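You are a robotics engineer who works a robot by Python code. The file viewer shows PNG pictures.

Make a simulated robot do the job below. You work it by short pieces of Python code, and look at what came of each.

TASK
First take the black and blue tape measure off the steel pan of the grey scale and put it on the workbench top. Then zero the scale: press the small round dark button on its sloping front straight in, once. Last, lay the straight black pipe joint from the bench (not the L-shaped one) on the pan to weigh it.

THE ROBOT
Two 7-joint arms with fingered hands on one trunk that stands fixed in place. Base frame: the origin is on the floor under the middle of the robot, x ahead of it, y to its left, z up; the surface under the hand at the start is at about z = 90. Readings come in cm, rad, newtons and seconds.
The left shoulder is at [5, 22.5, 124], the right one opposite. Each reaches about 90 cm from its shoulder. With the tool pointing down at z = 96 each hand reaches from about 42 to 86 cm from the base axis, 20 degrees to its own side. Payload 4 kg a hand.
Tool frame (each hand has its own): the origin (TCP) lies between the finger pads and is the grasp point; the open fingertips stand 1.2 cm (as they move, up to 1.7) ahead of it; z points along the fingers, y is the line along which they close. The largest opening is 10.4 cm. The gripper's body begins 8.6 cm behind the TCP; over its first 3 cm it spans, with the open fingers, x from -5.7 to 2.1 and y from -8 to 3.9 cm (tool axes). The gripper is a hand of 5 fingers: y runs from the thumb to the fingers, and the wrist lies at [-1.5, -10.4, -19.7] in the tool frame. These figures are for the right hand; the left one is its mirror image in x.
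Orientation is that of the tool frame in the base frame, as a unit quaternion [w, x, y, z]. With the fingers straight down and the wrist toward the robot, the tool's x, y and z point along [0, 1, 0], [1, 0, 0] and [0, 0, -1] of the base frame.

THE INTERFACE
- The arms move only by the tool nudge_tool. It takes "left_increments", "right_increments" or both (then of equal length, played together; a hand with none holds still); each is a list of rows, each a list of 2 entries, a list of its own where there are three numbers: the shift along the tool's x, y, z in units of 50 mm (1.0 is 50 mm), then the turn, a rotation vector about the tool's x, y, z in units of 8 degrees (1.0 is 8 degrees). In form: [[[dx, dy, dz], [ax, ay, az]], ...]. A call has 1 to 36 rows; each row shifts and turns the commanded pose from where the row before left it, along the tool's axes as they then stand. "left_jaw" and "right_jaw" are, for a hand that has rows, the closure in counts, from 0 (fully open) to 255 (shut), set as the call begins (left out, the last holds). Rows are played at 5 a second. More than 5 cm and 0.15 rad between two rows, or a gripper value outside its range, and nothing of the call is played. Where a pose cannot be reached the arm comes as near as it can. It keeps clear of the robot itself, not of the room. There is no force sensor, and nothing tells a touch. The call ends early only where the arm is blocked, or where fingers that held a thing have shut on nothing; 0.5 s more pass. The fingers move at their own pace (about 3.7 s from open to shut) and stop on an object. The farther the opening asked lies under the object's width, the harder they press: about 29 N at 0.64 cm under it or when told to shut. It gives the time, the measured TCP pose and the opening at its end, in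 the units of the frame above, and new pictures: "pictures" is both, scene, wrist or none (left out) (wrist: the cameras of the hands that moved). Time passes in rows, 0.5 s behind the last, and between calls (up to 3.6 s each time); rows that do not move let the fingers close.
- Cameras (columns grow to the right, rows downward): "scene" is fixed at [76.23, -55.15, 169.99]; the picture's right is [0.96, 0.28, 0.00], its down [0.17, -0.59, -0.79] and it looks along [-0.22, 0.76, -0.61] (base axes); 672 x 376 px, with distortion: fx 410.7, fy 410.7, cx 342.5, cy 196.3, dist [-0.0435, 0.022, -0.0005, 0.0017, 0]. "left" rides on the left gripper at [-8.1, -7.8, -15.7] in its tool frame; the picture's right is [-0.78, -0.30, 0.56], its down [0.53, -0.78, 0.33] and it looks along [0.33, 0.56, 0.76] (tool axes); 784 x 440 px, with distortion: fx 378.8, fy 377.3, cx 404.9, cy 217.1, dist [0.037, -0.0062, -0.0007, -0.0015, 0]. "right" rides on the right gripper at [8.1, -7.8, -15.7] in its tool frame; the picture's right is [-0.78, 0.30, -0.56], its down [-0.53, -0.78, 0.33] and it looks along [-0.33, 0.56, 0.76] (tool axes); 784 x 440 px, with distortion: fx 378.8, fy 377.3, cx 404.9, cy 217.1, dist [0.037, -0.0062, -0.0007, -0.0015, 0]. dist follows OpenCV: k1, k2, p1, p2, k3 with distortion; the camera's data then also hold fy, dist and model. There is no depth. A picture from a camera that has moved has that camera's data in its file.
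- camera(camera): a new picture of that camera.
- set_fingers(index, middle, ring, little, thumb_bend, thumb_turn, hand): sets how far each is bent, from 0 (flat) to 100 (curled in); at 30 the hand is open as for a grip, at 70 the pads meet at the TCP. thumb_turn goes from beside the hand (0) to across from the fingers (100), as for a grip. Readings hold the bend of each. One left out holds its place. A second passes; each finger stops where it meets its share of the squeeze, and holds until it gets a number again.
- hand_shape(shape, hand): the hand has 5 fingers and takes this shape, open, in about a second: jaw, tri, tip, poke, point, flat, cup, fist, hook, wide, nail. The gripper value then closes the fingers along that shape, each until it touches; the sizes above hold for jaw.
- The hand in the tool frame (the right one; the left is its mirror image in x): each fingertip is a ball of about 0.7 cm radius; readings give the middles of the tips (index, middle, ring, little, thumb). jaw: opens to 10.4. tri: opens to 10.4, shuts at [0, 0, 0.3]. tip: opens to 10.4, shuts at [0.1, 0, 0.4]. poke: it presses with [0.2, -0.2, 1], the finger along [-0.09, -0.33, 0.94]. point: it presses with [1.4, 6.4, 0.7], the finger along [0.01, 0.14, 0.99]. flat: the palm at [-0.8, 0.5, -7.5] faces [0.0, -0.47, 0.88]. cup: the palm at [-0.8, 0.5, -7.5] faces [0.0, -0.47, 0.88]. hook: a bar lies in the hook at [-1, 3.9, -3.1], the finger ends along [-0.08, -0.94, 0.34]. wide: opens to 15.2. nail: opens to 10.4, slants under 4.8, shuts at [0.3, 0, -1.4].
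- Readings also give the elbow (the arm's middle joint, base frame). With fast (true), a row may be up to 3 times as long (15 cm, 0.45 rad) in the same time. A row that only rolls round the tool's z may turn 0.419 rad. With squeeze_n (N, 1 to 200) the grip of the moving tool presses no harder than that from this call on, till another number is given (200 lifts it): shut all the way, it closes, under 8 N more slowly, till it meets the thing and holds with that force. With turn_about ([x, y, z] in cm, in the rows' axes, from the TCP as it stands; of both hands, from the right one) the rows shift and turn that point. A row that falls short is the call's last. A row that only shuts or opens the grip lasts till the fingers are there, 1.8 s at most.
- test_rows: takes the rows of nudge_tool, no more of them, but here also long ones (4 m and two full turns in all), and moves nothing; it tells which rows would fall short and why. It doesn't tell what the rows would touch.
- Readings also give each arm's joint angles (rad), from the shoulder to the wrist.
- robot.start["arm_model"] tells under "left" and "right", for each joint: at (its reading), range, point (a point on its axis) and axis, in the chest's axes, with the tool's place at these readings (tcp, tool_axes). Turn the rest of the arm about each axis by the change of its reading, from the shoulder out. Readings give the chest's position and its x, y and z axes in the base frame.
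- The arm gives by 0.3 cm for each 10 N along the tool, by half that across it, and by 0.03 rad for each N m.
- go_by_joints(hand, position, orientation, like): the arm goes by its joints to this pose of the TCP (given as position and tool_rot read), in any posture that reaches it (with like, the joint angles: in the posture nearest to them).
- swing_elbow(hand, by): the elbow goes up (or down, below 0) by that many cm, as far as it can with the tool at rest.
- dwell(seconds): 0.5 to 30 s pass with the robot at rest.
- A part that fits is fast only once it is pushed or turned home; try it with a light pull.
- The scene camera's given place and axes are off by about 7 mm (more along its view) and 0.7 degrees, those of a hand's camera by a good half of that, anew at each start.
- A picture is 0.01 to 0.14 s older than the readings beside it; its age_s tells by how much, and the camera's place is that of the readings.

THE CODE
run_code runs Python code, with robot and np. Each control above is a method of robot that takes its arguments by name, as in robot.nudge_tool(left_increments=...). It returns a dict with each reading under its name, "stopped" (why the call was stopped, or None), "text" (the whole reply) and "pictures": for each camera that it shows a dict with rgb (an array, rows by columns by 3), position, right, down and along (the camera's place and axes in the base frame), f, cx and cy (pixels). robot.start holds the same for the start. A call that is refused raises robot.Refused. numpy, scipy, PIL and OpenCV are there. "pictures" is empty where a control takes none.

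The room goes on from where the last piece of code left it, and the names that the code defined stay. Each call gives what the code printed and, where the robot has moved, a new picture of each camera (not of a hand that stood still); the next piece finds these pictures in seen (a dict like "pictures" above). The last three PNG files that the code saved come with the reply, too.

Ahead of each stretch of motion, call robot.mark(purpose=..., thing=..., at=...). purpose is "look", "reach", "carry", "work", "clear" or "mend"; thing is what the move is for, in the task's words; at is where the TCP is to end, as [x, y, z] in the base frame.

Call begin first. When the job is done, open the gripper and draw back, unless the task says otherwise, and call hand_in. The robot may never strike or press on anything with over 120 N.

Request:
begin()

```text
The code runs in /workdir/runs/start0.
clock: 0.0
left_position: [45.51, 40.18, 123.27]
left_tool_rot: [0.0, 0.556, 0.831, 0.001]
left_width: 10.35
left_shape: jaw
left_bend: [30.0, 30.0, 30.0, 30.0, 30.0, 97.0]
left_fingertips: [[-0.61, 5.78, 0.29], [1.03, 5.96, 0.38], [2.82, 6.05, 0.04], [4.38, 5.68, -1.88], [0.0, -5.92, 0.19]]
left_joint angles: [-0.098, 1.922, 0.497, 2.049, 1.518, -1.388, 1.023]
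left_elbow: [8.23, 55.23, 136.68]
right_position: [52.79, -0.05, 126.61]
right_tool_rot: [0.0, 0.556, 0.831, 0.0]
right_width: 10.39
right_shape: jaw
right_bend: [30.0, 30.0, 30.0, 30.0, 30.0, 97.0]
right_fingertips: [[0.55, 5.8, 0.31], [-1.13, 5.94, 0.42], [-2.71, 5.9, 0.04], [-4.28, 5.68, -1.87], [0.01, -5.88, 0.19]]
right_joint angles: [1.731, 0.372, -1.098, 1.7, 1.267, -1.682, 0.866]
right_elbow: [37.58, -33.63, 130.43]
chest position: [0.02, 0.01, 123.91]
chest axes: [[1.0, 0.0, 0.0], [0.0, 1.0, 0.0], [0.0, 0.0, 1.0]]
at 0 s; pictures: scene, right, left
```

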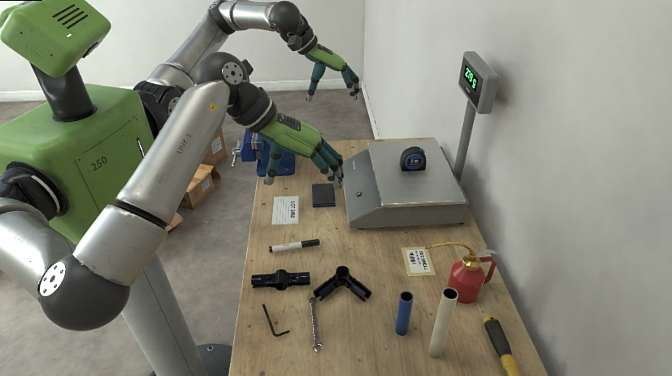

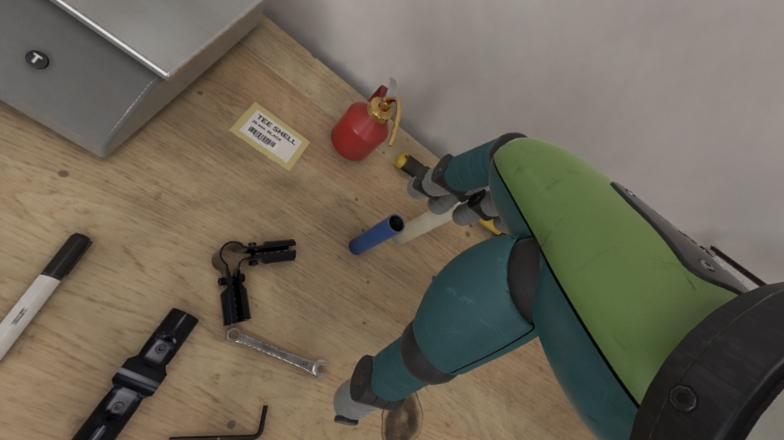

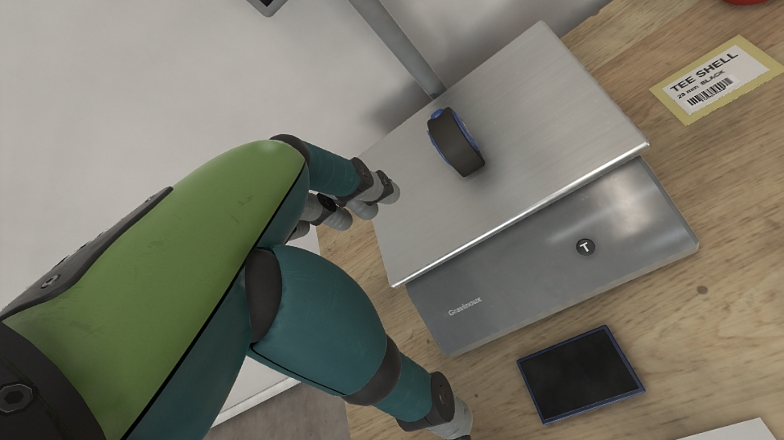

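```python
import cv2, json
from PIL import Image
S=robot.start
print({k:v for k,v in S.items() if k not in('pictures','text')})
for k,p in S['pictures'].items():
    print(k,{a:b for a,b in p.items() if a!='rgb'})
P0=S['pictures']
def crop(p,box,s,name):
    im=Image.fromarray(p['rgb']).crop(box)
    im=im.resize((im.width*s,im.height*s),Image.BICUBIC); im.save(name)
crop(P0['scene'],(220,110,560,376),4,'a.png')
crop(P0['left'],(350,0,784,440),3,'b.png')
crop(P0['right'],(0,0,440,440),3,'c.png')
```

```text
{'stopped': None, 'clock': 0.0, 'left_position': [45.51, 40.18, 123.27], 'left_tool_rot': [0.0, 0.556, 0.831, 0.001], 'left_width': 10.35, 'left_shape': 'jaw', 'left_bend': [30.0, 30.0, 30.0, 30.0, 30.0, 97.0], 'left_fingertips': [[-0.61, 5.78, 0.29], [1.03, 5.96, 0.38], [2.82, 6.05, 0.04], [4.38, 5.68, -1.88], [0.0, -5.92, 0.19]], 'left_joint angles': [-0.098, 1.922, 0.497, 2.049, 1.518, -1.388, 1.023], 'left_elbow': [8.23, 55.23, 136.68], 'right_position': [52.79, -0.05, 126.61], 'right_tool_rot': [0.0, 0.556, 0.831, 0.0], 'right_width': 10.39, 'right_shape': 'jaw', 'right_bend': [30.0, 30.0, 30.0, 30.0, 30.0, 97.0], 'right_fingertips': [[0.55, 5.8, 0.31], [-1.13, 5.94, 0.42], [-2.71, 5.9, 0.04], [-4.28, 5.68, -1.87], [0.01, -5.88, 0.19]], 'right_joint angles': [1.731, 0.372, -1.098, 1.7, 1.267, -1.682, 0.866], 'right_elbow': [37.58, -33.63, 130.43], 'chest position': [0.02, 0.01, 123.91], 'chest axes': [[1.0, 0.0, 0.0], [0.0, 1.0, 0.0], [0.0, 0.0, 1.0]], 'arm_model': {'left': {'at': [-0.09687, 1.92091, 0.49794, 2.04954, 1.51913, -1.38841, 1.02294], 'range': [[-1.15192, 2.96706], [-0.40143, 2.56563], [-2.56563, 2.56563], [0.03491, 2.51327], [-2.86234, 2.86234], [-2.00713, 2.00713], [-3.00197, 3.00197]], 'point': [[5.0, 15.5, 0.0], [5.0, 22.5, 0.0], [5.35, 32.36, 3.58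], [8.0, 55.05, 12.67], [17.34, 50.46, 15.34], [35.28, 37.49, 19.01], [38.34, 38.75, 14.62]], 'axis': [[0.0, -1.0, 0.0], [0.9953, 0.0, -0.0968], [-0.0332, -0.9394, -0.3413], [0.3955, 0.3013, -0.8676], [-0.7994, 0.5781, -0.1637], [-0.4313, -0.7417, -0.5136], [-0.5564, -0.2295, 0.7986]], 'slides': [False, False, False, False, False, False, False], 'tcp': [45.51, 40.08, -0.71], 'tool_axes': [[-0.3816, 0.9243, -0.0003], [0.9243, 0.3816, 0.0001], [0.0002, -0.0002, -1.0]]}, 'right': {'at': [1.73119, 0.37141, -1.09834, 1.6996, 1.26659, -1.68302, 0.86499], 'range': [[-1.15192, 2.96706], [-0.40143, 2.56563], [-2.56563, 2.56563], [0.03491, 2.51327], [-2.86234, 2.86234], [-2.00713, 2.00713], [-3.00197, 3.00197]], 'point': [[5.0, -15.5, 0.0], [5.0, -22.5, 0.0], [14.66, -26.31, 1.56], [37.69, -33.55, 6.21], [40.91, -24.87, 11.68], [43.74, -5.36, 22.39], [46.8, -4.1, 18.0]], 'axis': [[0.0, -1.0, 0.0], [0.1598, 0.0, -0.9872], [0.9198, -0.363, 0.1489], [-0.3053, -0.424, 0.8527], [0.1262, 0.8695, 0.4775], [0.8091, -0.3687, 0.4577], [0.5563, 0.2292, -0.7987]], 'slides': [False, False, False, False, False, False, False], 'tcp': [52.82, 0.01, 2.67], 'tool_axes': [[-0.3805, 0.9248, 0.0004], [0.9248, 0.3805, -0.0002], [-0.0003, 0.0003, -1.0]]}}}
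scene {'position': array([ 76.23, -55.15, 169.99]), 'right': array([0.9594, 0.2819, 0.    ]), 'down': array([ 0.173 , -0.5887, -0.7896]), 'along': array([-0.2226,  0.7576, -0.6136]), 'f': 410.7, 'cx': 342.5, 'cy': 196.3, 'fy': 410.7, 'dist': array([-0.0435,  0.022 , -0.0005,  0.0017,  0.    ]), 'model': 'radial', 'age_s': 0.065}
right {'position': array([ 42.5 ,   4.58, 142.29]), 'right': array([ 0.5691, -0.6051,  0.5568]), 'down': array([-0.5145, -0.7902, -0.333 ]), 'along': array([ 0.6416, -0.097 , -0.761 ]), 'f': 378.8, 'cx': 404.9, 'cy': 217.1, 'fy': 377.3, 'dist': array([ 0.037 , -0.0062, -0.0007, -0.0015,  0.    ]), 'model': 'radial', 'age_s': 0.076}
left {'position': array([ 41.6 ,  29.71, 139.01]), 'right': array([ 0.0216, -0.8313, -0.5555]), 'down': array([-0.9223,  0.1979, -0.332 ]), 'along': array([ 0.3859,  0.5194, -0.7624]), 'f': 378.8, 'cx': 404.9, 'cy': 217.1, 'fy': 377.3, 'dist': array([ 0.037 , -0.0062, -0.0007, -0.0015,  0.    ]), 'model': 'radial', 'age_s': 0.072}
at 0 s; pictures: a.png, b.png, c.png
```

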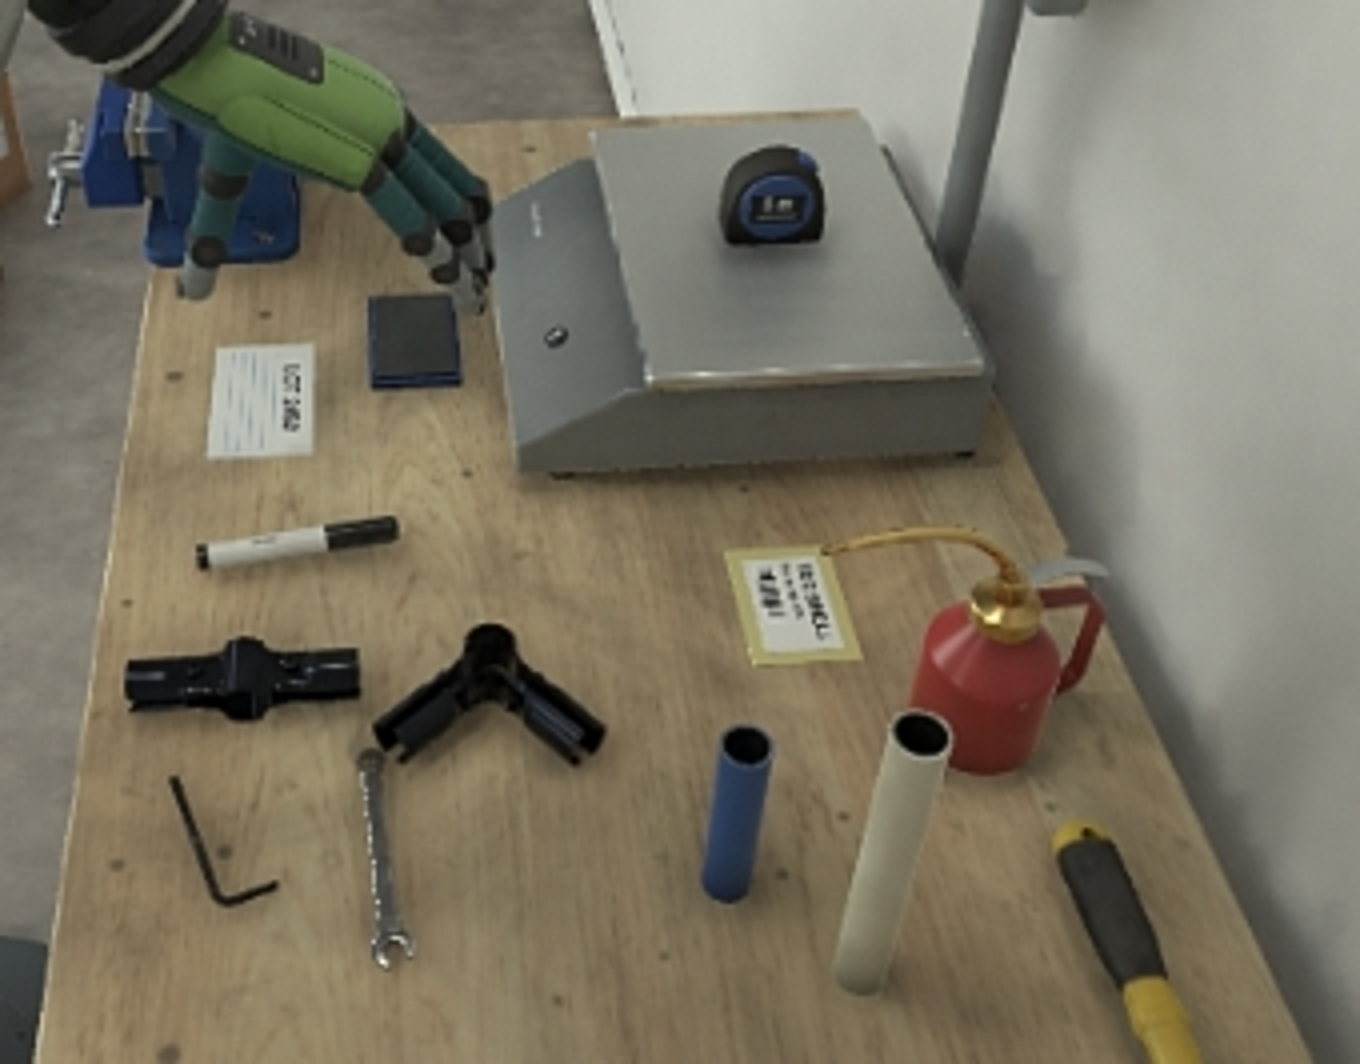

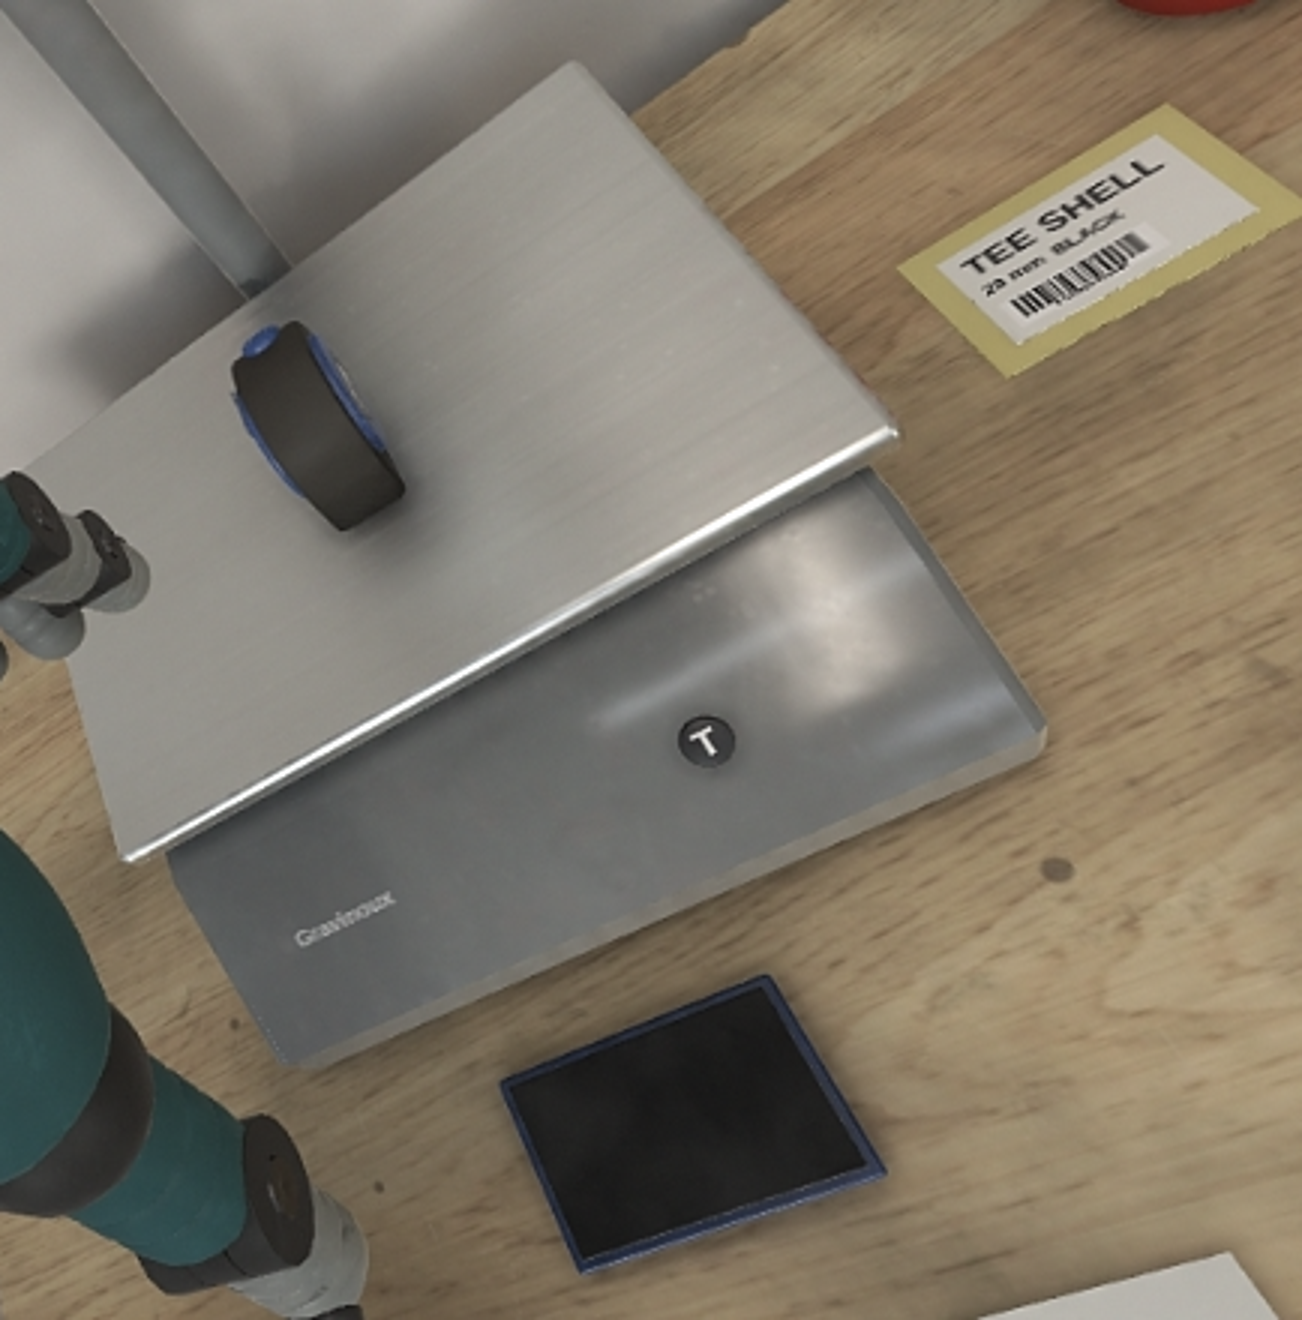

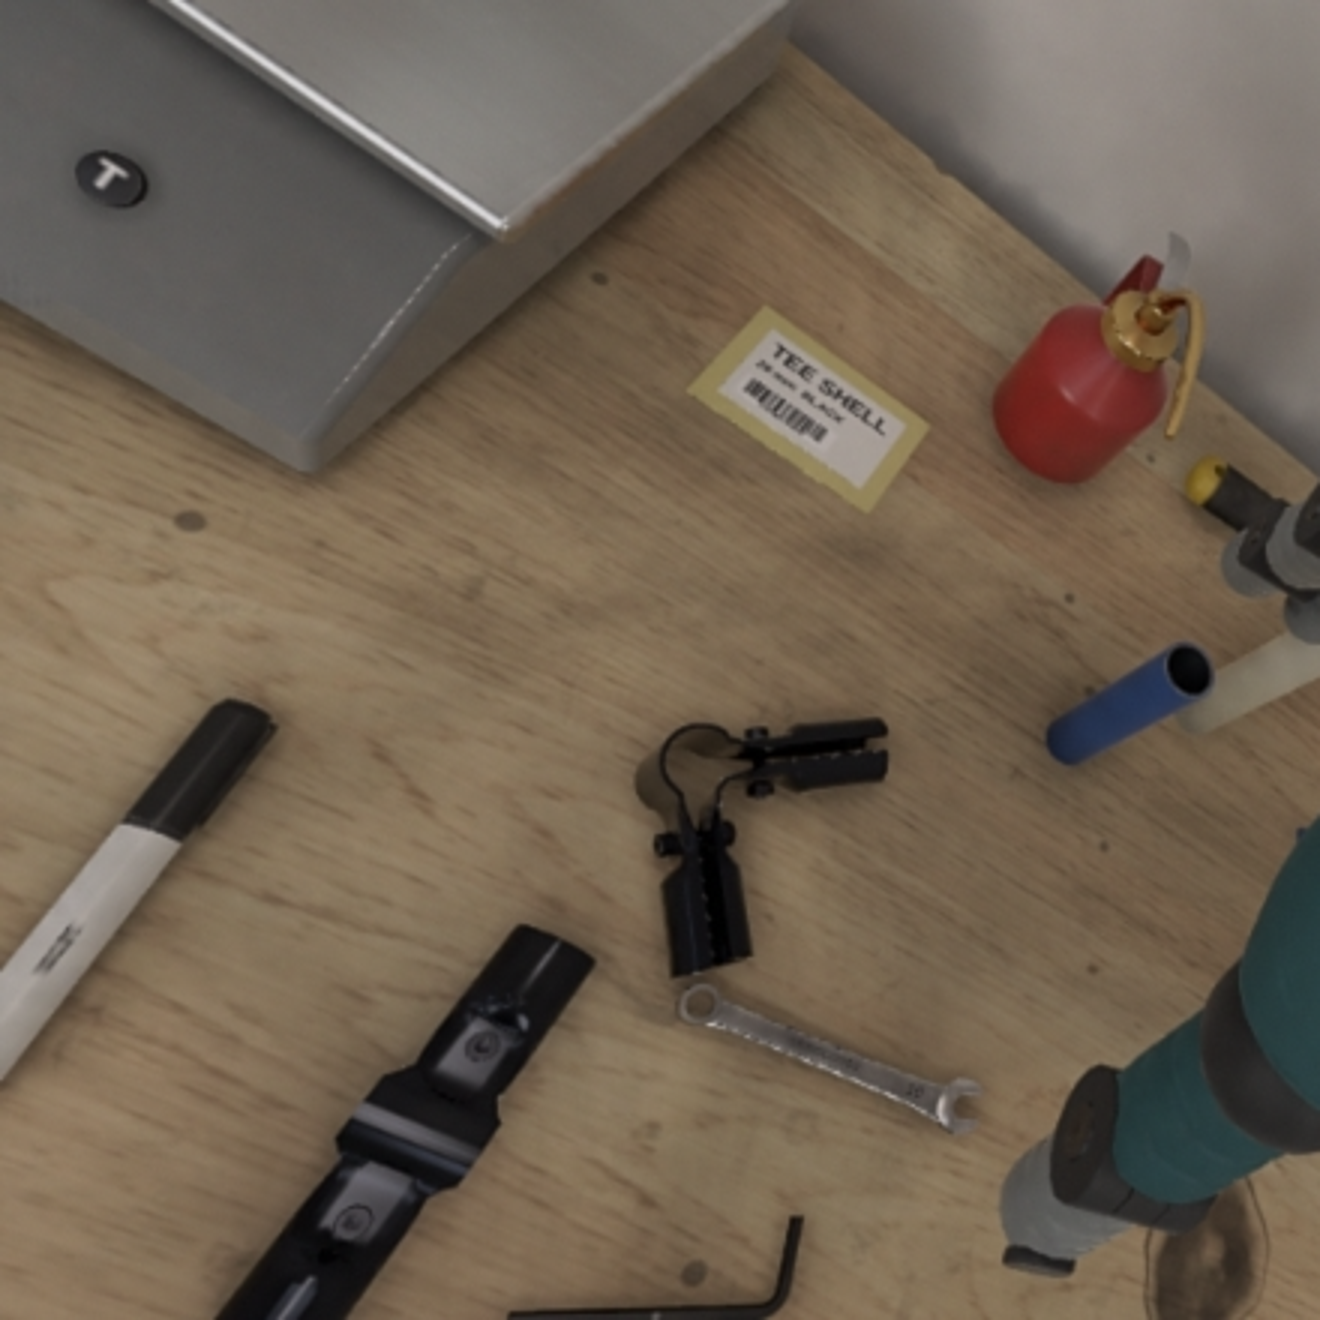

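```python
from scipy.spatial.transform import Rotation as Rot
from scipy.optimize import least_squares
np.set_printoptions(precision=2,suppress=True,linewidth=150)
def Kof(p): return np.array([[p['f'],0,p['cx']],[0,p.get('fy',p['f']),p['cy']],[0,0,1.]])
def Rof(p):
    M=np.array([p['right'],p['down'],p['along']]).T
    u,s,vt=np.linalg.svd(M); return u@vt
def ray(p,uv):
    n=cv2.undistortPoints(np.array([[uv]],float),Kof(p),np.array(p['dist'],float))[0,0]
    d=Rof(p)@np.array([n[0],n[1],1]); return np.array(p['position'],float),d/np.linalg.norm(d)
def proj(p,X):
    X=np.atleast_2d(np.array(X,float)); Xc=(X-p['position'])@Rof(p)
    return cv2.projectPoints(Xc,np.zeros(3),np.zeros(3),Kof(p),np.array(p['dist'],float))[0][:,0]
def onz(p,uv,z):
    o,d=ray(p,uv); return o+d*(z-o[2])/d[2]
def tri(obs):
    A=np.zeros((3,3));b=np.zeros(3);R=[ray(p,uv) for p,uv in obs]
    for o,d in R:
        M=np.eye(3)-np.outer(d,d);A+=M;b+=M@o
    X=np.linalg.solve(A,b)
    return X,[round(float(np.linalg.norm(np.cross(X-o,d))),2) for o,d in R]
def un(box,s): return lambda U,V:(box[0]+(U+.5)/s-.5,box[1]+(V+.5)/s-.5)
a=un((220,110),4);b=un((350,0),3);c=un((0,0),3)
L={'button':dict(scene=a(555,336),left=b(706,741),right=c(110,178)),
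'panNR':dict(scene=a(650,380),left=b(893,432),right=c(500,228)),
'knot':dict(scene=a(466,472),left=b(1057,869),right=c(190,520)),
'lab1':dict(scene=a(725,552),left=b(1008,377),right=c(688,391)),
'lab2':dict(scene=a(828,547),left=b(897,268),right=c(766,306)),
'lab3':dict(scene=a(862,658),left=b(1167,103),right=c(930,427)),
'lab4':dict(scene=a(752,665),right=c(868,514)),
'panNL':dict(scene=a(592,132),left=b(125,860)),
'panFR':dict(scene=a(982,366),left=b(575,62)),
'knot2':dict(scene=a(743,488),right=c(599,278)),
'knot3':dict(scene=a(225,852),right=c(694,1273)),
'knot4':dict(scene=a(843,816),right=c(1069,597)),
'ring':dict(scene=a(370,762),right=c(699,1003)),
'bluetop':dict(scene=a(746,745),right=c(1189,669)),
'pad1':dict(scene=a(369,297),left=b(582,1270)),
'pad2':dict(scene=a(455,294),left=b(501,1083)),
'pad3':dict(scene=a(461,374),left=b(767,976)),
'pad4':dict(scene=a(371,378),left=b(885,1170)),
'card':dict(scene=a(313,454),left=b(1228,1252)),
'slopeNR':dict(scene=a(519,449),left=b(1040,730),right=c(312,440)),
'tapebtn':dict(scene=a(806,160),left=b(260,341)),
'hex':dict(scene=a(277,885),right=c(797,1218)),
}
for k,v in L.items():
    print(k,*tri([(P0[n],uv) for n,uv in v.items()]))
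```

```text
button [54.34 35.06 98.57] [0.28, 0.28, 0.4]
panNR [ 62.34  28.18 101.73] [0.36, 0.25, 0.18]
knot [50.44 26.42 92.23] [0.13, 0.33, 0.42]
lab1 [68.98 23.97 91.87] [0.27, 0.4, 0.18]
lab2 [75.44 26.39 91.75] [0.38, 0.47, 0.11]
lab3 [78.76 17.28 91.73] [0.31, 0.45, 0.14]
lab4 [72.52 14.93 91.91] [0.03, 0.03]
panNL [ 51.57  56.25 102.98] [0.33, 0.33]
panFR [ 83.23  35.73 101.71] [0.47, 0.47]
knot2 [69.23 30.15 92.3 ] [0.16, 0.16]
knot3 [46.73 -6.37 91.27] [0.44, 0.44]
knot4 [79.41  5.73 91.33] [0.12, 0.12]
ring [52.53  1.35 91.98] [0.33, 0.33]
bluetop [ 73.69  -0.26 102.96] [0.14, 0.14]
pad1 [37.46 42.62 93.57] [0.03, 0.03]
pad2 [43.63 44.98 93.43] [0.16, 0.16]
pad3 [47.13 35.31 93.56] [0.16, 0.16]
pad4 [41.04 32.98 93.64] [0.01, 0.01]
card [39.33 25.33 92.22] [0.0, 0.0]
slopeNR [54.26 26.12 95.55] [0.15, 0.42, 0.42]
tapebtn [ 69.19  46.85 108.72] [0.47, 0.47]
hex [50.34 -7.66 91.47] [0.38, 0.38]
at 0 s; pictures: none, as the robot has not moved
```

```python
def corr(p,x):
    q=dict(p);R=Rof(p);q['position']=np.array(p['position'],float)+R@x[:3]
    R2=R@Rot.from_rotvec(np.radians(x[3:6])).as_matrix()
    q['right'],q['down'],q['along']=R2.T;return q
names=['scene','left','right']
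flat=['knot','lab1','lab2','lab3','lab4','knot2','knot3','knot4','card']
def bundle(OBS,flat,extra=None,sig=0.7):
    keys=list(OBS);X0=np.concatenate([tri([(p,uv) for n,p,uv in OBS[k]])[0] for k in keys])
    def f(x):
        C={n:x[6*i:6*i+6] for i,n in enumerate(names)};zt=x[18];X=dict(zip(keys,x[19:].reshape(-1,3)))
        r=[C['scene']/np.array([.45,.45,.7,.45,.45,.45]),C['left']/.27,C['right']/.27]
        cache={}
        for k in keys:
            for n,p,uv in OBS[k]:
                if id(p) not in cache: cache[id(p)]=corr(p,C[n])
                r.append((proj(cache[id(p)],X[k])[0]-uv)/sig)
            if k in flat: r.append([(X[k][2]-zt)/.04])
        if extra: r.append(extra(X))
        return np.concatenate(r)
    s=least_squares(f,np.concatenate([np.zeros(18),[91.5],X0]),loss='soft_l1',f_scale=2)
    x=s.x;cov=np.linalg.inv(s.jac.T@s.jac)
    return {n:x[6*i:6*i+6] for i,n in enumerate(names)},x[18],dict(zip(keys,x[19:].reshape(-1,3))),s,np.sqrt(np.diag(cov))
OBS={k:[(n,P0[n],np.array(uv)) for n,uv in v.items()] for k,v in L.items() if k!='slopeNR'}
ex=lambda X:[(X['panNR'][2]-X['panNL'][2])/.15,(X['panNR'][2]-X['panFR'][2])/.15]
C,zt,X,s,sd=bundle(OBS,flat,ex)
print(C,zt,sd[:22],s.cost,len(s.fun))
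for k in X: print(k,X[k])
Q0={n:corr(P0[n],C[n]) for n in names}
def ortho(p,z,xr,yr,s):
    xs=np.arange(xr[1],xr[0],-1/s);ys=np.arange(yr[1],yr[0],-1/s)
    XX,YY=np.meshgrid(xs,ys,indexing='ij');Pts=np.stack([XX,YY,np.full_like(XX,z)],-1).reshape(-1,3)
    Xc=(Pts-p['position'])@Rof(p);n=Xc[:,:2]/Xc[:,2:];r2=(n**2).sum(1);k1,k2,p1,p2,_=p['dist']
    g=1+k1*r2+k2*r2**2
    u=(n[:,0]*g+2*p1*n[:,0]*n[:,1]+p2*(r2+2*n[:,0]**2))*p['f']+p['cx']
    v=(n[:,1]*g+p1*(r2+2*n[:,1]**2)+2*p2*n[:,0]*n[:,1])*p['fy']+p['cy']
    u[(r2>2.5)|(Xc[:,2]<0)]=-10
    return cv2.remap(p['rgb'],u.reshape(XX.shape).astype('f4'),v.reshape(XX.shape).astype('f4'),cv2.INTER_CUBIC)
def grid(im,xr,yr,s,st=10):
    im=im.copy()
    for x in range(int(np.ceil(xr[0]/st)*st),int(xr[1])+1,st):
        r=int((xr[1]-x)*s);cv2.line(im,(0,r),(im.shape[1],r),(0,255,255),1);cv2.putText(im,str(x),(2,r-2),0,.5,(255,255,0),1)
    for y in range(int(np.ceil(yr[0]/st)*st),int(yr[1])+1,st):
        r=int((yr[1]-y)*s);cv2.line(im,(r,0),(r,im.shape[0]),(0,255,255),1);cv2.putText(im,str(y),(r+2,14),0,.5,(255,255,0),1)
    return im
xr=(20,100);yr=(-20,80)
for n,fn in zip(names,'abc'): Image.fromarray(grid(ortho(Q0[n],zt,xr,yr,11),xr,yr,11)).save(fn+'.png')
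```

```text
{'scene': array([ 0.19, -0.05,  0.58, -0.66,  0.09,  0.07]), 'left': array([ 0.01,  0.05,  0.34,  0.08, -0.19, -0.25]), 'right': array([ 0.26,  0.17, -0.29, -0.39, -0.19,  0.12])} 90.43877180779376 [0.37 0.38 0.69 0.21 0.2  0.24 0.24 0.23 0.27 0.21 0.26 0.22 0.25 0.24 0.23 0.24 0.23 0.2  0.54 0.27 0.34 0.51] 10.138695882603823 125
button [54.76 35.65 96.83]
panNR [ 62.8   28.42 100.52]
knot [50.74 26.73 90.44]
lab1 [69.59 24.1  90.44]
lab2 [76.08 26.53 90.44]
lab3 [79.47 17.24 90.44]
lab4 [73.02 14.84 90.44]
panNL [ 52.02  57.87 100.53]
panFR [ 84.    36.   100.54]
knot2 [69.77 30.59 90.44]
knot3 [46.71 -6.74 90.43]
knot4 [79.76  5.32 90.44]
ring [52.64  1.08 90.69]
bluetop [ 74.03  -0.73 102.27]
pad1 [37.52 43.45 91.2 ]
pad2 [43.81 45.88 91.04]
pad3 [47.45 35.72 91.62]
pad4 [41.28 33.34 91.72]
card [39.56 25.43 90.44]
tapebtn [ 69.88  47.44 107.35]
hex [50.35 -8.1  90.47]
at 0 s; pictures: a.png, b.png, c.png
```

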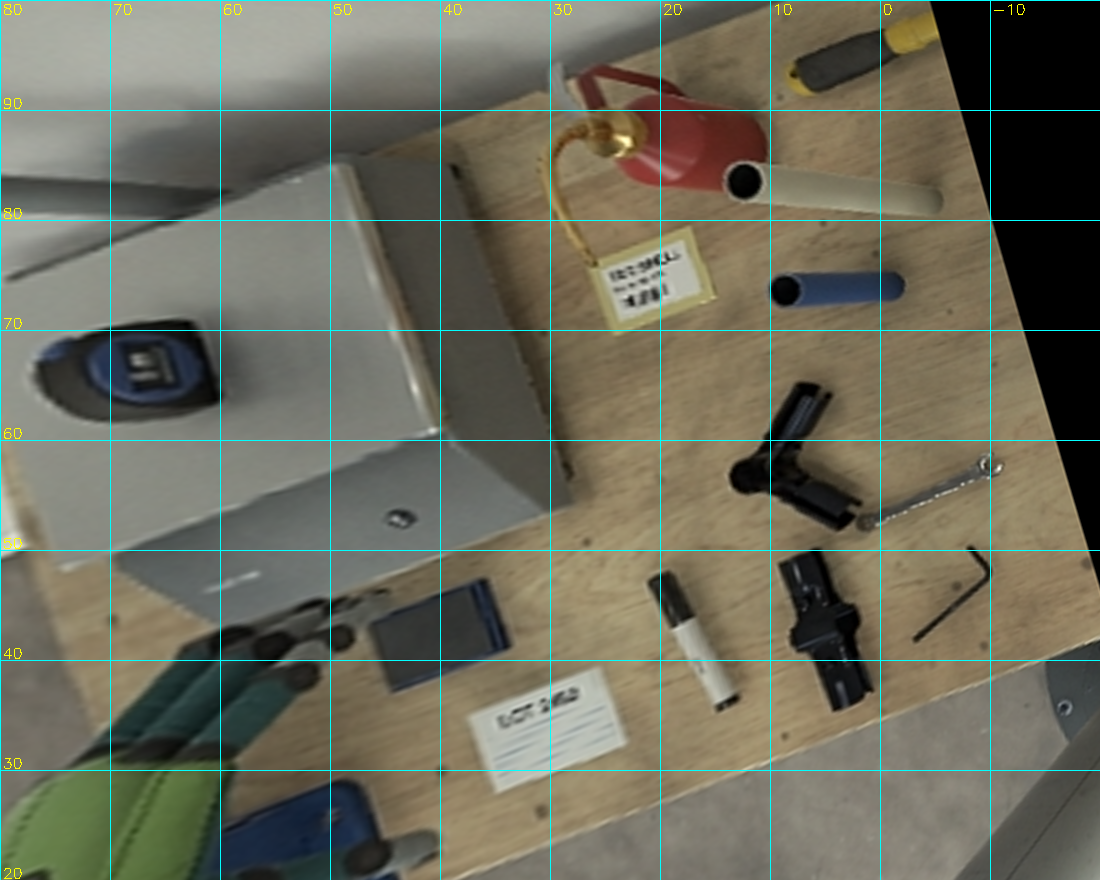

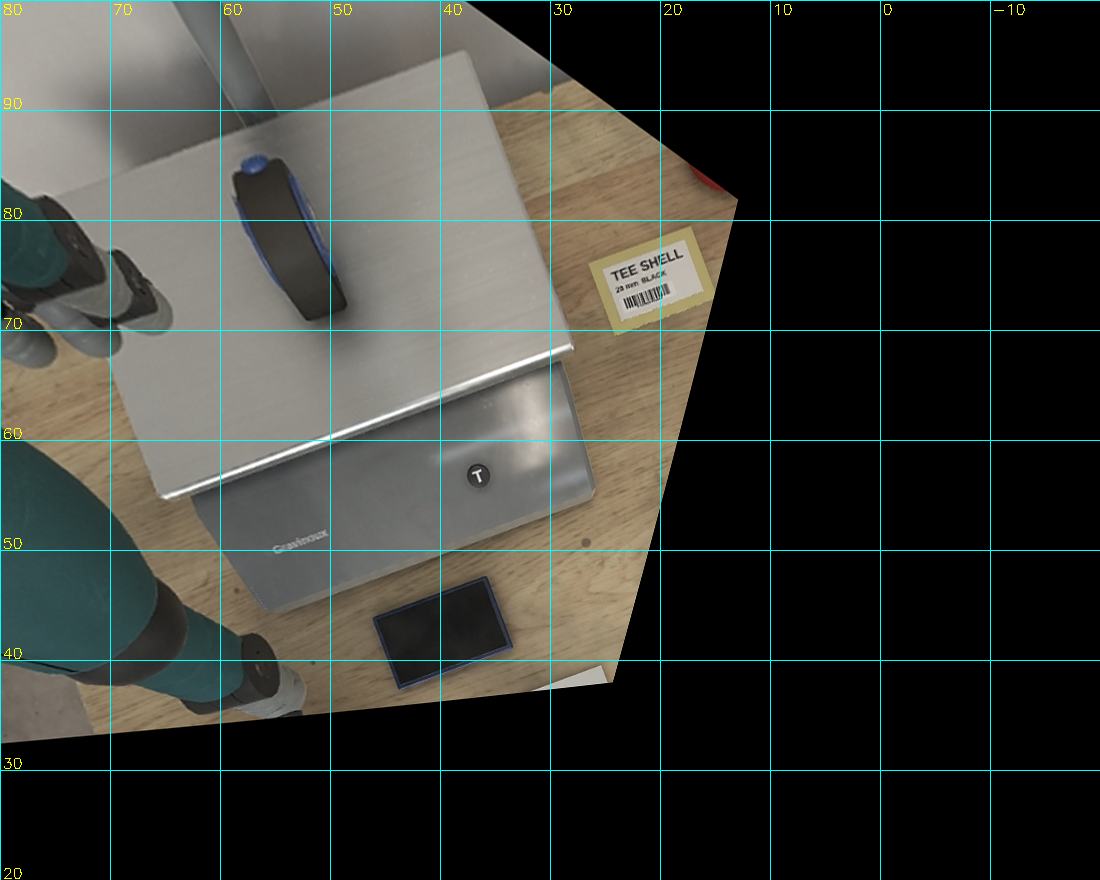

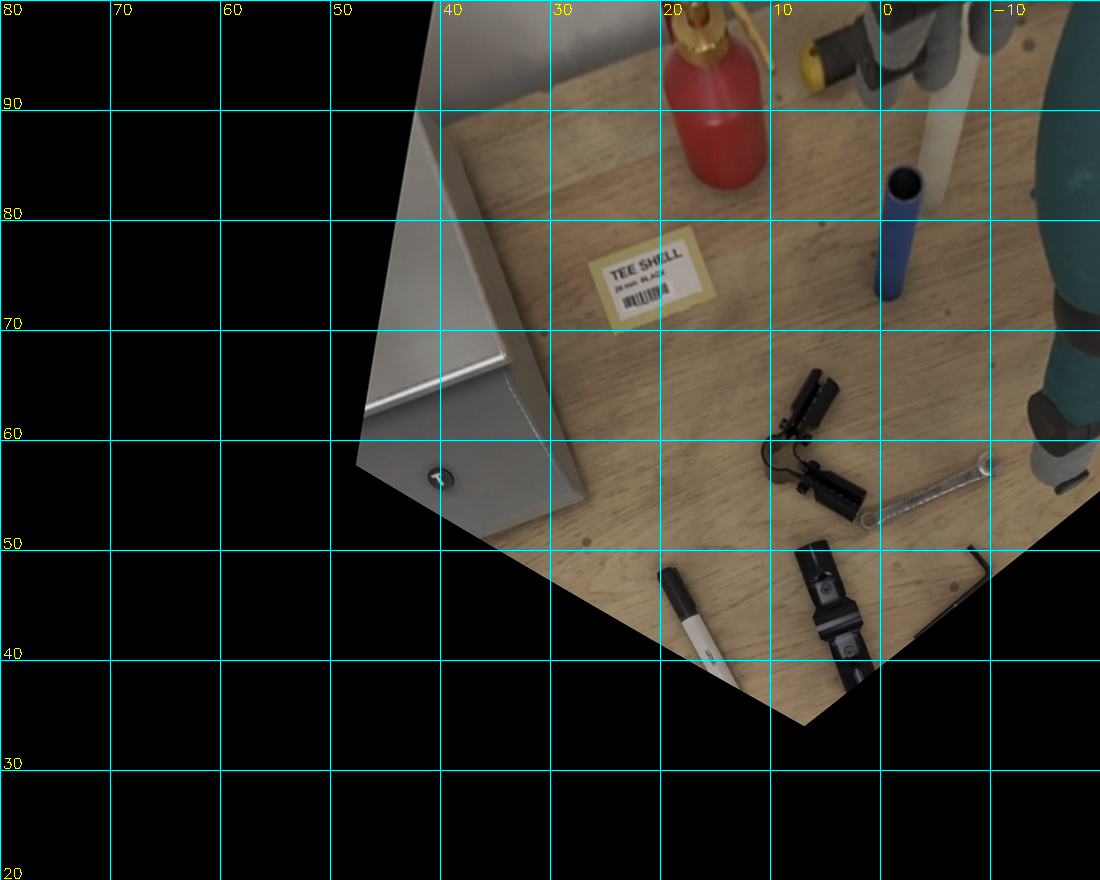

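```python
crop(P0['scene'],(390,135,440,185),16,'a.png')
crop(P0['left'],(410,95,510,195),9,'b.png')
crop(P0['scene'],(440,40,510,120),10,'c.png')
for uv in [b(343,530),b(405,493)]: print(onz(Q0['left'],uv,100.6))
for uv in [a(725,244),a(822,241)]: print(onz(Q0['scene'],uv,100.6))
# pole/display
print(tri([(Q0['scene'],a(950,270)),(Q0['left'],b(268,280))]))
```

```text
[ 64.77  47.36 100.6 ]
[ 65.68  44.59 100.6 ]
[ 65.02  45.13 100.6 ]
[ 71.81  47.52 100.6 ]
(array([81.67, 51.94, 97.49]), [0.6, 0.6])
at 0 s; pictures: a.png, b.png, c.png
```

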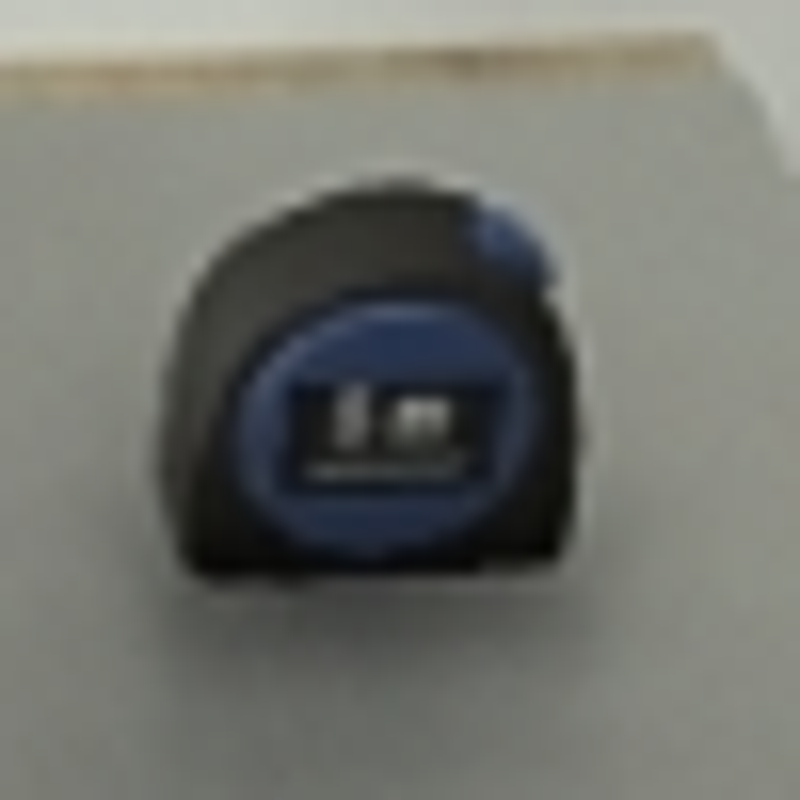

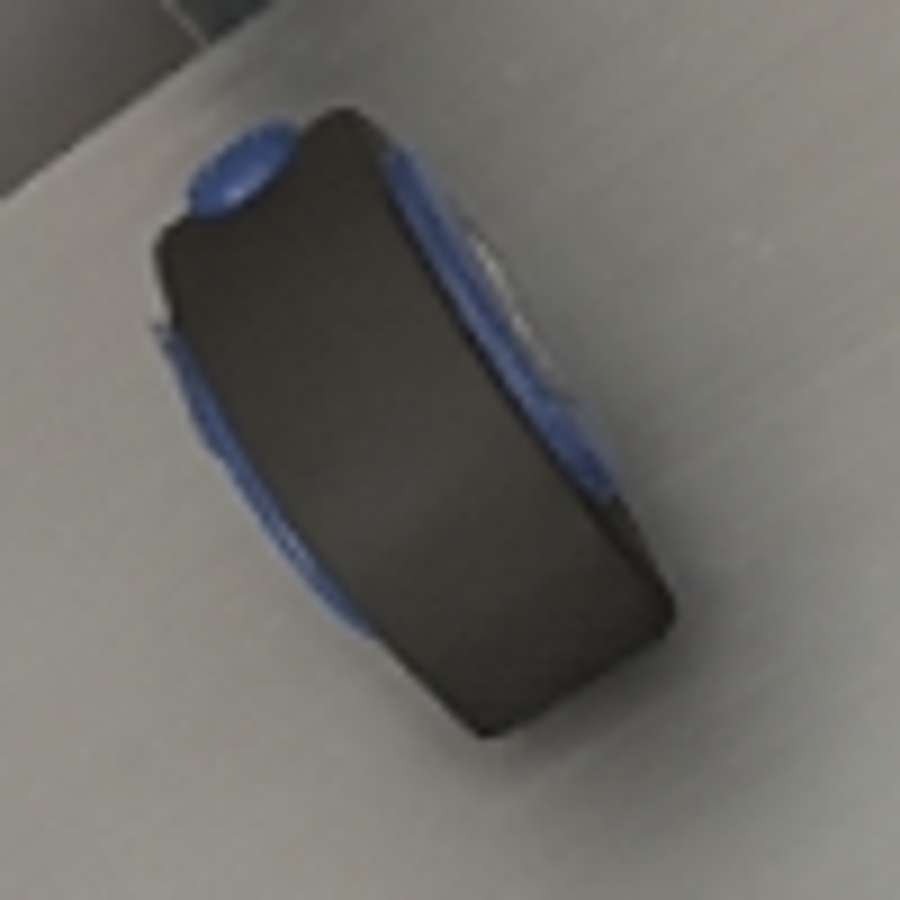

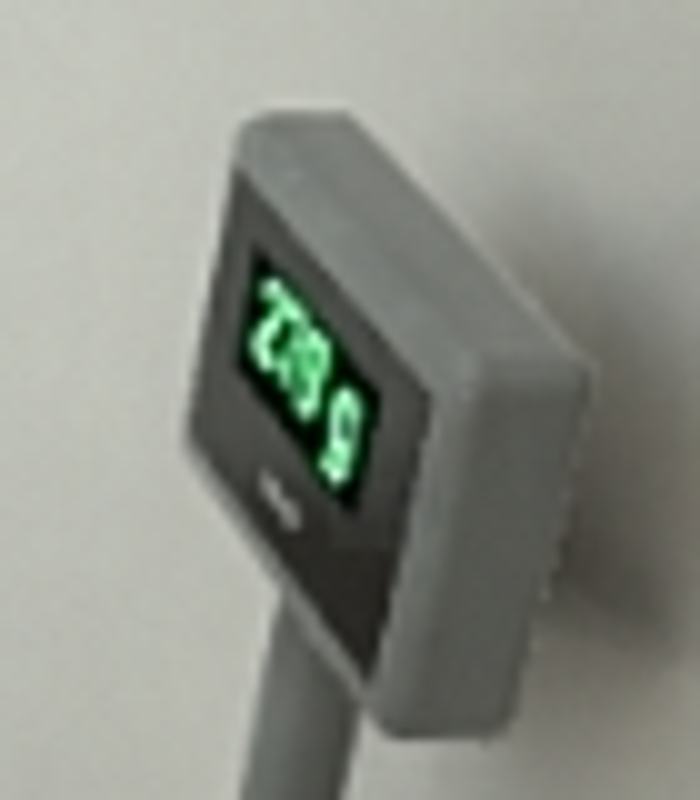

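```python
from scipy.spatial.transform import Slerp
from scipy.interpolate import BPoly
def Rq(q): return Rot.from_quat([q[1],q[2],q[3],q[0]])
def Rdown(yaw):  # tool x along heading yaw, z down
    c_,s_=np.cos(np.radians(yaw)),np.sin(np.radians(yaw))
    return Rot.from_matrix(np.array([[c_,s_,0],[s_,-c_,0],[0,0,-1]]).T)
cmd=[np.array(S['left_position']),Rq(S['left_tool_rot'])]
def path(start,ctrl,R1,n,r0=0,r1=1):
    pts=np.array([start[0]]+[np.array(p,float) for p in ctrl]);B=BPoly(pts[:,None,:],[0,1])
    u=np.linspace(0,1,400);Pp=B(u);sl=np.r_[0,np.cumsum(np.linalg.norm(np.diff(Pp,axis=0),axis=1))]+1e-9*u;sl/=sl[-1]
    t=np.arange(1,n+1)/n;e=lambda t:t*t*(3-2*t)
    sp=Slerp([0,1],Rot.concatenate([start[1],R1]))
    return [(B(np.interp(e(k),sl,u)),sp(e(np.clip((k-r0)/(r1-r0),0,1)))) for k in t]
def rows(start,poses):
    p,R=start;out=[]
    for p1,R1 in poses:
        out.append([(R.inv().apply(p1-p)/5).tolist(),(np.degrees((R.inv()*R1).as_rotvec())/8).tolist()]);p,R=p1,R1
    return out
def mx(rw): return max(np.linalg.norm(r[0])*5 for r in rw),max(np.radians(np.linalg.norm(r[1])*8) for r in rw)
def show(r):
    print('stopped',r['stopped'],'t',r['clock'],'pos',r['left_position'],'cmd',cmd[0],'rot err deg',np.degrees((Rq(r['left_tool_rot'])*cmd[1].inv()).as_rotvec()))
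    print('w',r['left_width'],'bend',r['left_bend'],'tips',r['left_fingertips']);print('q',r['left_joint angles'],'elbow',r['left_elbow'])
def go(poses,**kw):
    rw=rows(cmd,poses);r=robot.nudge_tool(left_increments=rw,**kw);cmd[0],cmd[1]=np.array(poses[-1][0]),poses[-1][1];show(r);return r
def test(poses,start=None): print(robot.test_rows(left_increments=rows(start or cmd,poses))['text'])
print('display corner',tri([(Q0['scene'],(458.5,84)),(Q0['left'],(269,16))]))
Rg=Rdown(19)
test([(np.array(p,float),Rg) for p in [(68,47,113),(68,47,104),(68,47,110),(63,19,110),(63,19,94),(63,19,106),(42.5,3.8,102),(42.5,3.8,92),(42.5,3.8,104),(66,42,108),(66,42,102)]])
```

```text
display corner (array([ 76.87,  59.03, 122.99]), [0.11, 0.11])
left hand would fall short: row 1, 2, 3, 4, 5, 6, 8, 9, 10, 11 (row 1: joint 1, 5 at its end (1 is at the shoulder); short by 2.9 cm and 0.175 rad; another posture of the arm reaches the last pose)
left fingertips at the last pose, as now bent (base frame): [[67.3, 36.2, 101.7], [68.9, 36.6, 101.6], [70.6, 37.1, 102.0], [71.9, 37.9, 103.9], [64.1, 47.4, 101.8]]
at 0 s; pictures: scene
```

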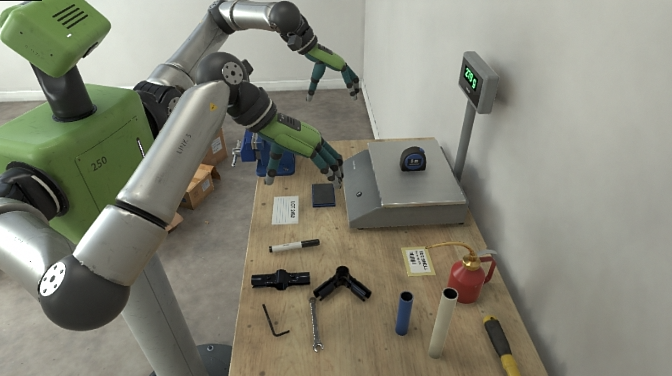

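```python
AM=S['arm_model'];CH=np.array([0,0,124.])
def fk(h,q):
    m=AM[h];R=np.eye(3);t=np.zeros(3);pts=[]
    for i in range(7):
        ax=np.array(m['axis'][i]);ax/=np.linalg.norm(ax);p=np.array(m['point'][i])
        pts.append(R@p+t+CH)
        Ri=cv2.Rodrigues(ax*(q[i]-m['at'][i]))[0]
        t=R@(p-Ri@p)+t;R=R@Ri
    return R@np.array(m['tcp'])+t+CH,R@np.array(m['tool_axes']).T,np.array(pts)
def ik(h,p,R,q0,w=0.02):
    lo,hi=np.array(AM[h]['range']).T;Rm=R.as_matrix();q0=np.clip(q0,lo+1e-3,hi-1e-3)
    def f(q):
        a_,b_,_=fk(h,q);return np.r_[a_-p,20*Rot.from_matrix(b_@Rm.T).as_rotvec(),w*(q-q0)]
    s=least_squares(f,q0,bounds=(lo,hi),max_nfev=60);return s.x,np.linalg.norm(s.fun[:6])
def sols(h,p,R,n=25):
    lo,hi=np.array(AM[h]['range']).T;rng=np.random.default_rng(0);out=[]
    for i in range(n):
        q,e=ik(h,np.array(p,float),R,rng.uniform(lo,hi) if i else np.array(AM[h]['at']))
        if e<.05: out.append((q,fk(h,q)[2][3],np.minimum(q-lo,hi-q).min()))
    for q,el,m in sorted(out,key=lambda o:o[0][0]): print(q,el,round(m,2))
print('tape');sols('left',(68,47,104),Rg)
print('place');sols('left',(63,19,94),Rg)
print('tape lengthwise');sols('left',(68,47,104),Rdown(109))
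```

```text
tape
place
[ 0.79 -0.    0.21  1.26  0.51 -1.87 -1.2 ] [ 31.29  22.85 100.81] 0.13
[ 0.8   0.32 -0.26  1.26  1.01 -1.64 -0.95] [ 30.28  33.04 102.12] 0.37
[ 0.84  0.43 -0.44  1.26  1.18 -1.53 -0.9 ] [ 30.22  36.33 103.95] 0.48
[ 0.87  0.48 -0.54  1.26 -1.88  1.47  2.27] [ 30.25  37.82 105.11] 0.54
[ 0.87  0.48 -0.55  1.26 -1.88  1.47  2.27] [ 30.25  37.86 105.14] 0.54
[ 1.    0.61 -0.85  1.26  1.49 -1.29 -0.84] [ 30.56  41.37 109.17] 0.71
[ 1.09  0.67 -1.04  1.26  1.61 -1.2  -0.84] [ 30.86  42.74 111.72] 0.81
[ 1.79  0.6  -2.31  1.26 -0.46  0.69  1.91] [ 34.24  41.15 129.1 ] 0.25
[ 1.84 -0.3   2.42  1.26 -1.5  -1.28 -2.19] [ 38.05  13.45 131.39] 0.1
[ 1.84 -0.3   2.42  1.26  1.63  1.28  0.95] [ 38.06  13.55 131.48] 0.11
[ 1.89  0.5  -2.57  1.26 -0.09  0.65  1.68] [ 35.18  38.29 132.3 ] 0.0
[ 1.89 -0.23  2.57  1.26 -1.63 -1.18 -2.19] [ 38.12  15.74 133.29] 0.0
tape lengthwise
[-1.04  2.3   0.61  1.26  1.63 -0.66  0.77] [ 26.61  47.92 134.76] 0.11
[ 0.89  0.47  0.04  1.26  0.25 -1.55  0.1 ] [ 30.49  38.51 106.02] 0.46
[ 0.97  0.77 -0.45  1.26  0.65 -1.41  0.39] [ 27.19  46.28 110.91] 0.6
[ 0.98  0.79 -0.49  1.26  0.68 -1.4   0.41] [ 26.99  46.74 111.44] 0.61
[ 1.01  0.83 -0.57  1.26 -2.41  1.37 -2.7 ] [ 26.65  47.57 112.51] 0.3
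[ 1.05  0.86 -0.65  1.26  0.78 -1.34  0.47] [ 26.36  48.24 113.51] 0.67
[ 1.12  0.91 -0.81  1.26  0.86 -1.28  0.52] [ 25.93  49.27 115.39] 0.72
[ 1.19  0.95 -0.95  1.26 -2.22  1.24 -2.58] [ 25.65  49.96 117.03] 0.42
[ 1.56  1.02 -1.56  1.26 -1.97  1.04 -2.45] [ 25.16  51.18 123.75] 0.55
[ 1.63  1.01 -1.67  1.26 -1.93  1.01 -2.44] [ 25.18  51.15 124.96] 0.56
[ 1.88 -0.12  2.1   1.26 -1.49 -0.77 -0.95] [ 38.57  19.97 133.8 ] 0.28
[ 1.94 -0.09  2.19  1.26  1.56  0.7   2.18] [ 38.11  21.06 135.44] 0.31
[ 1.97 -0.06  2.26  1.26  1.5   0.65  2.19] [ 37.71  22.   136.6 ] 0.3
[2.12 0.1  2.57 1.26 1.1  0.44 2.31] [ 35.55  27.11 140.57] 0.0
[ 2.12  0.1   2.57  1.26 -2.04 -0.44 -0.84] [ 35.54  27.12 140.58] 0.0
at 0 s; pictures: none, as the robot has not moved
```

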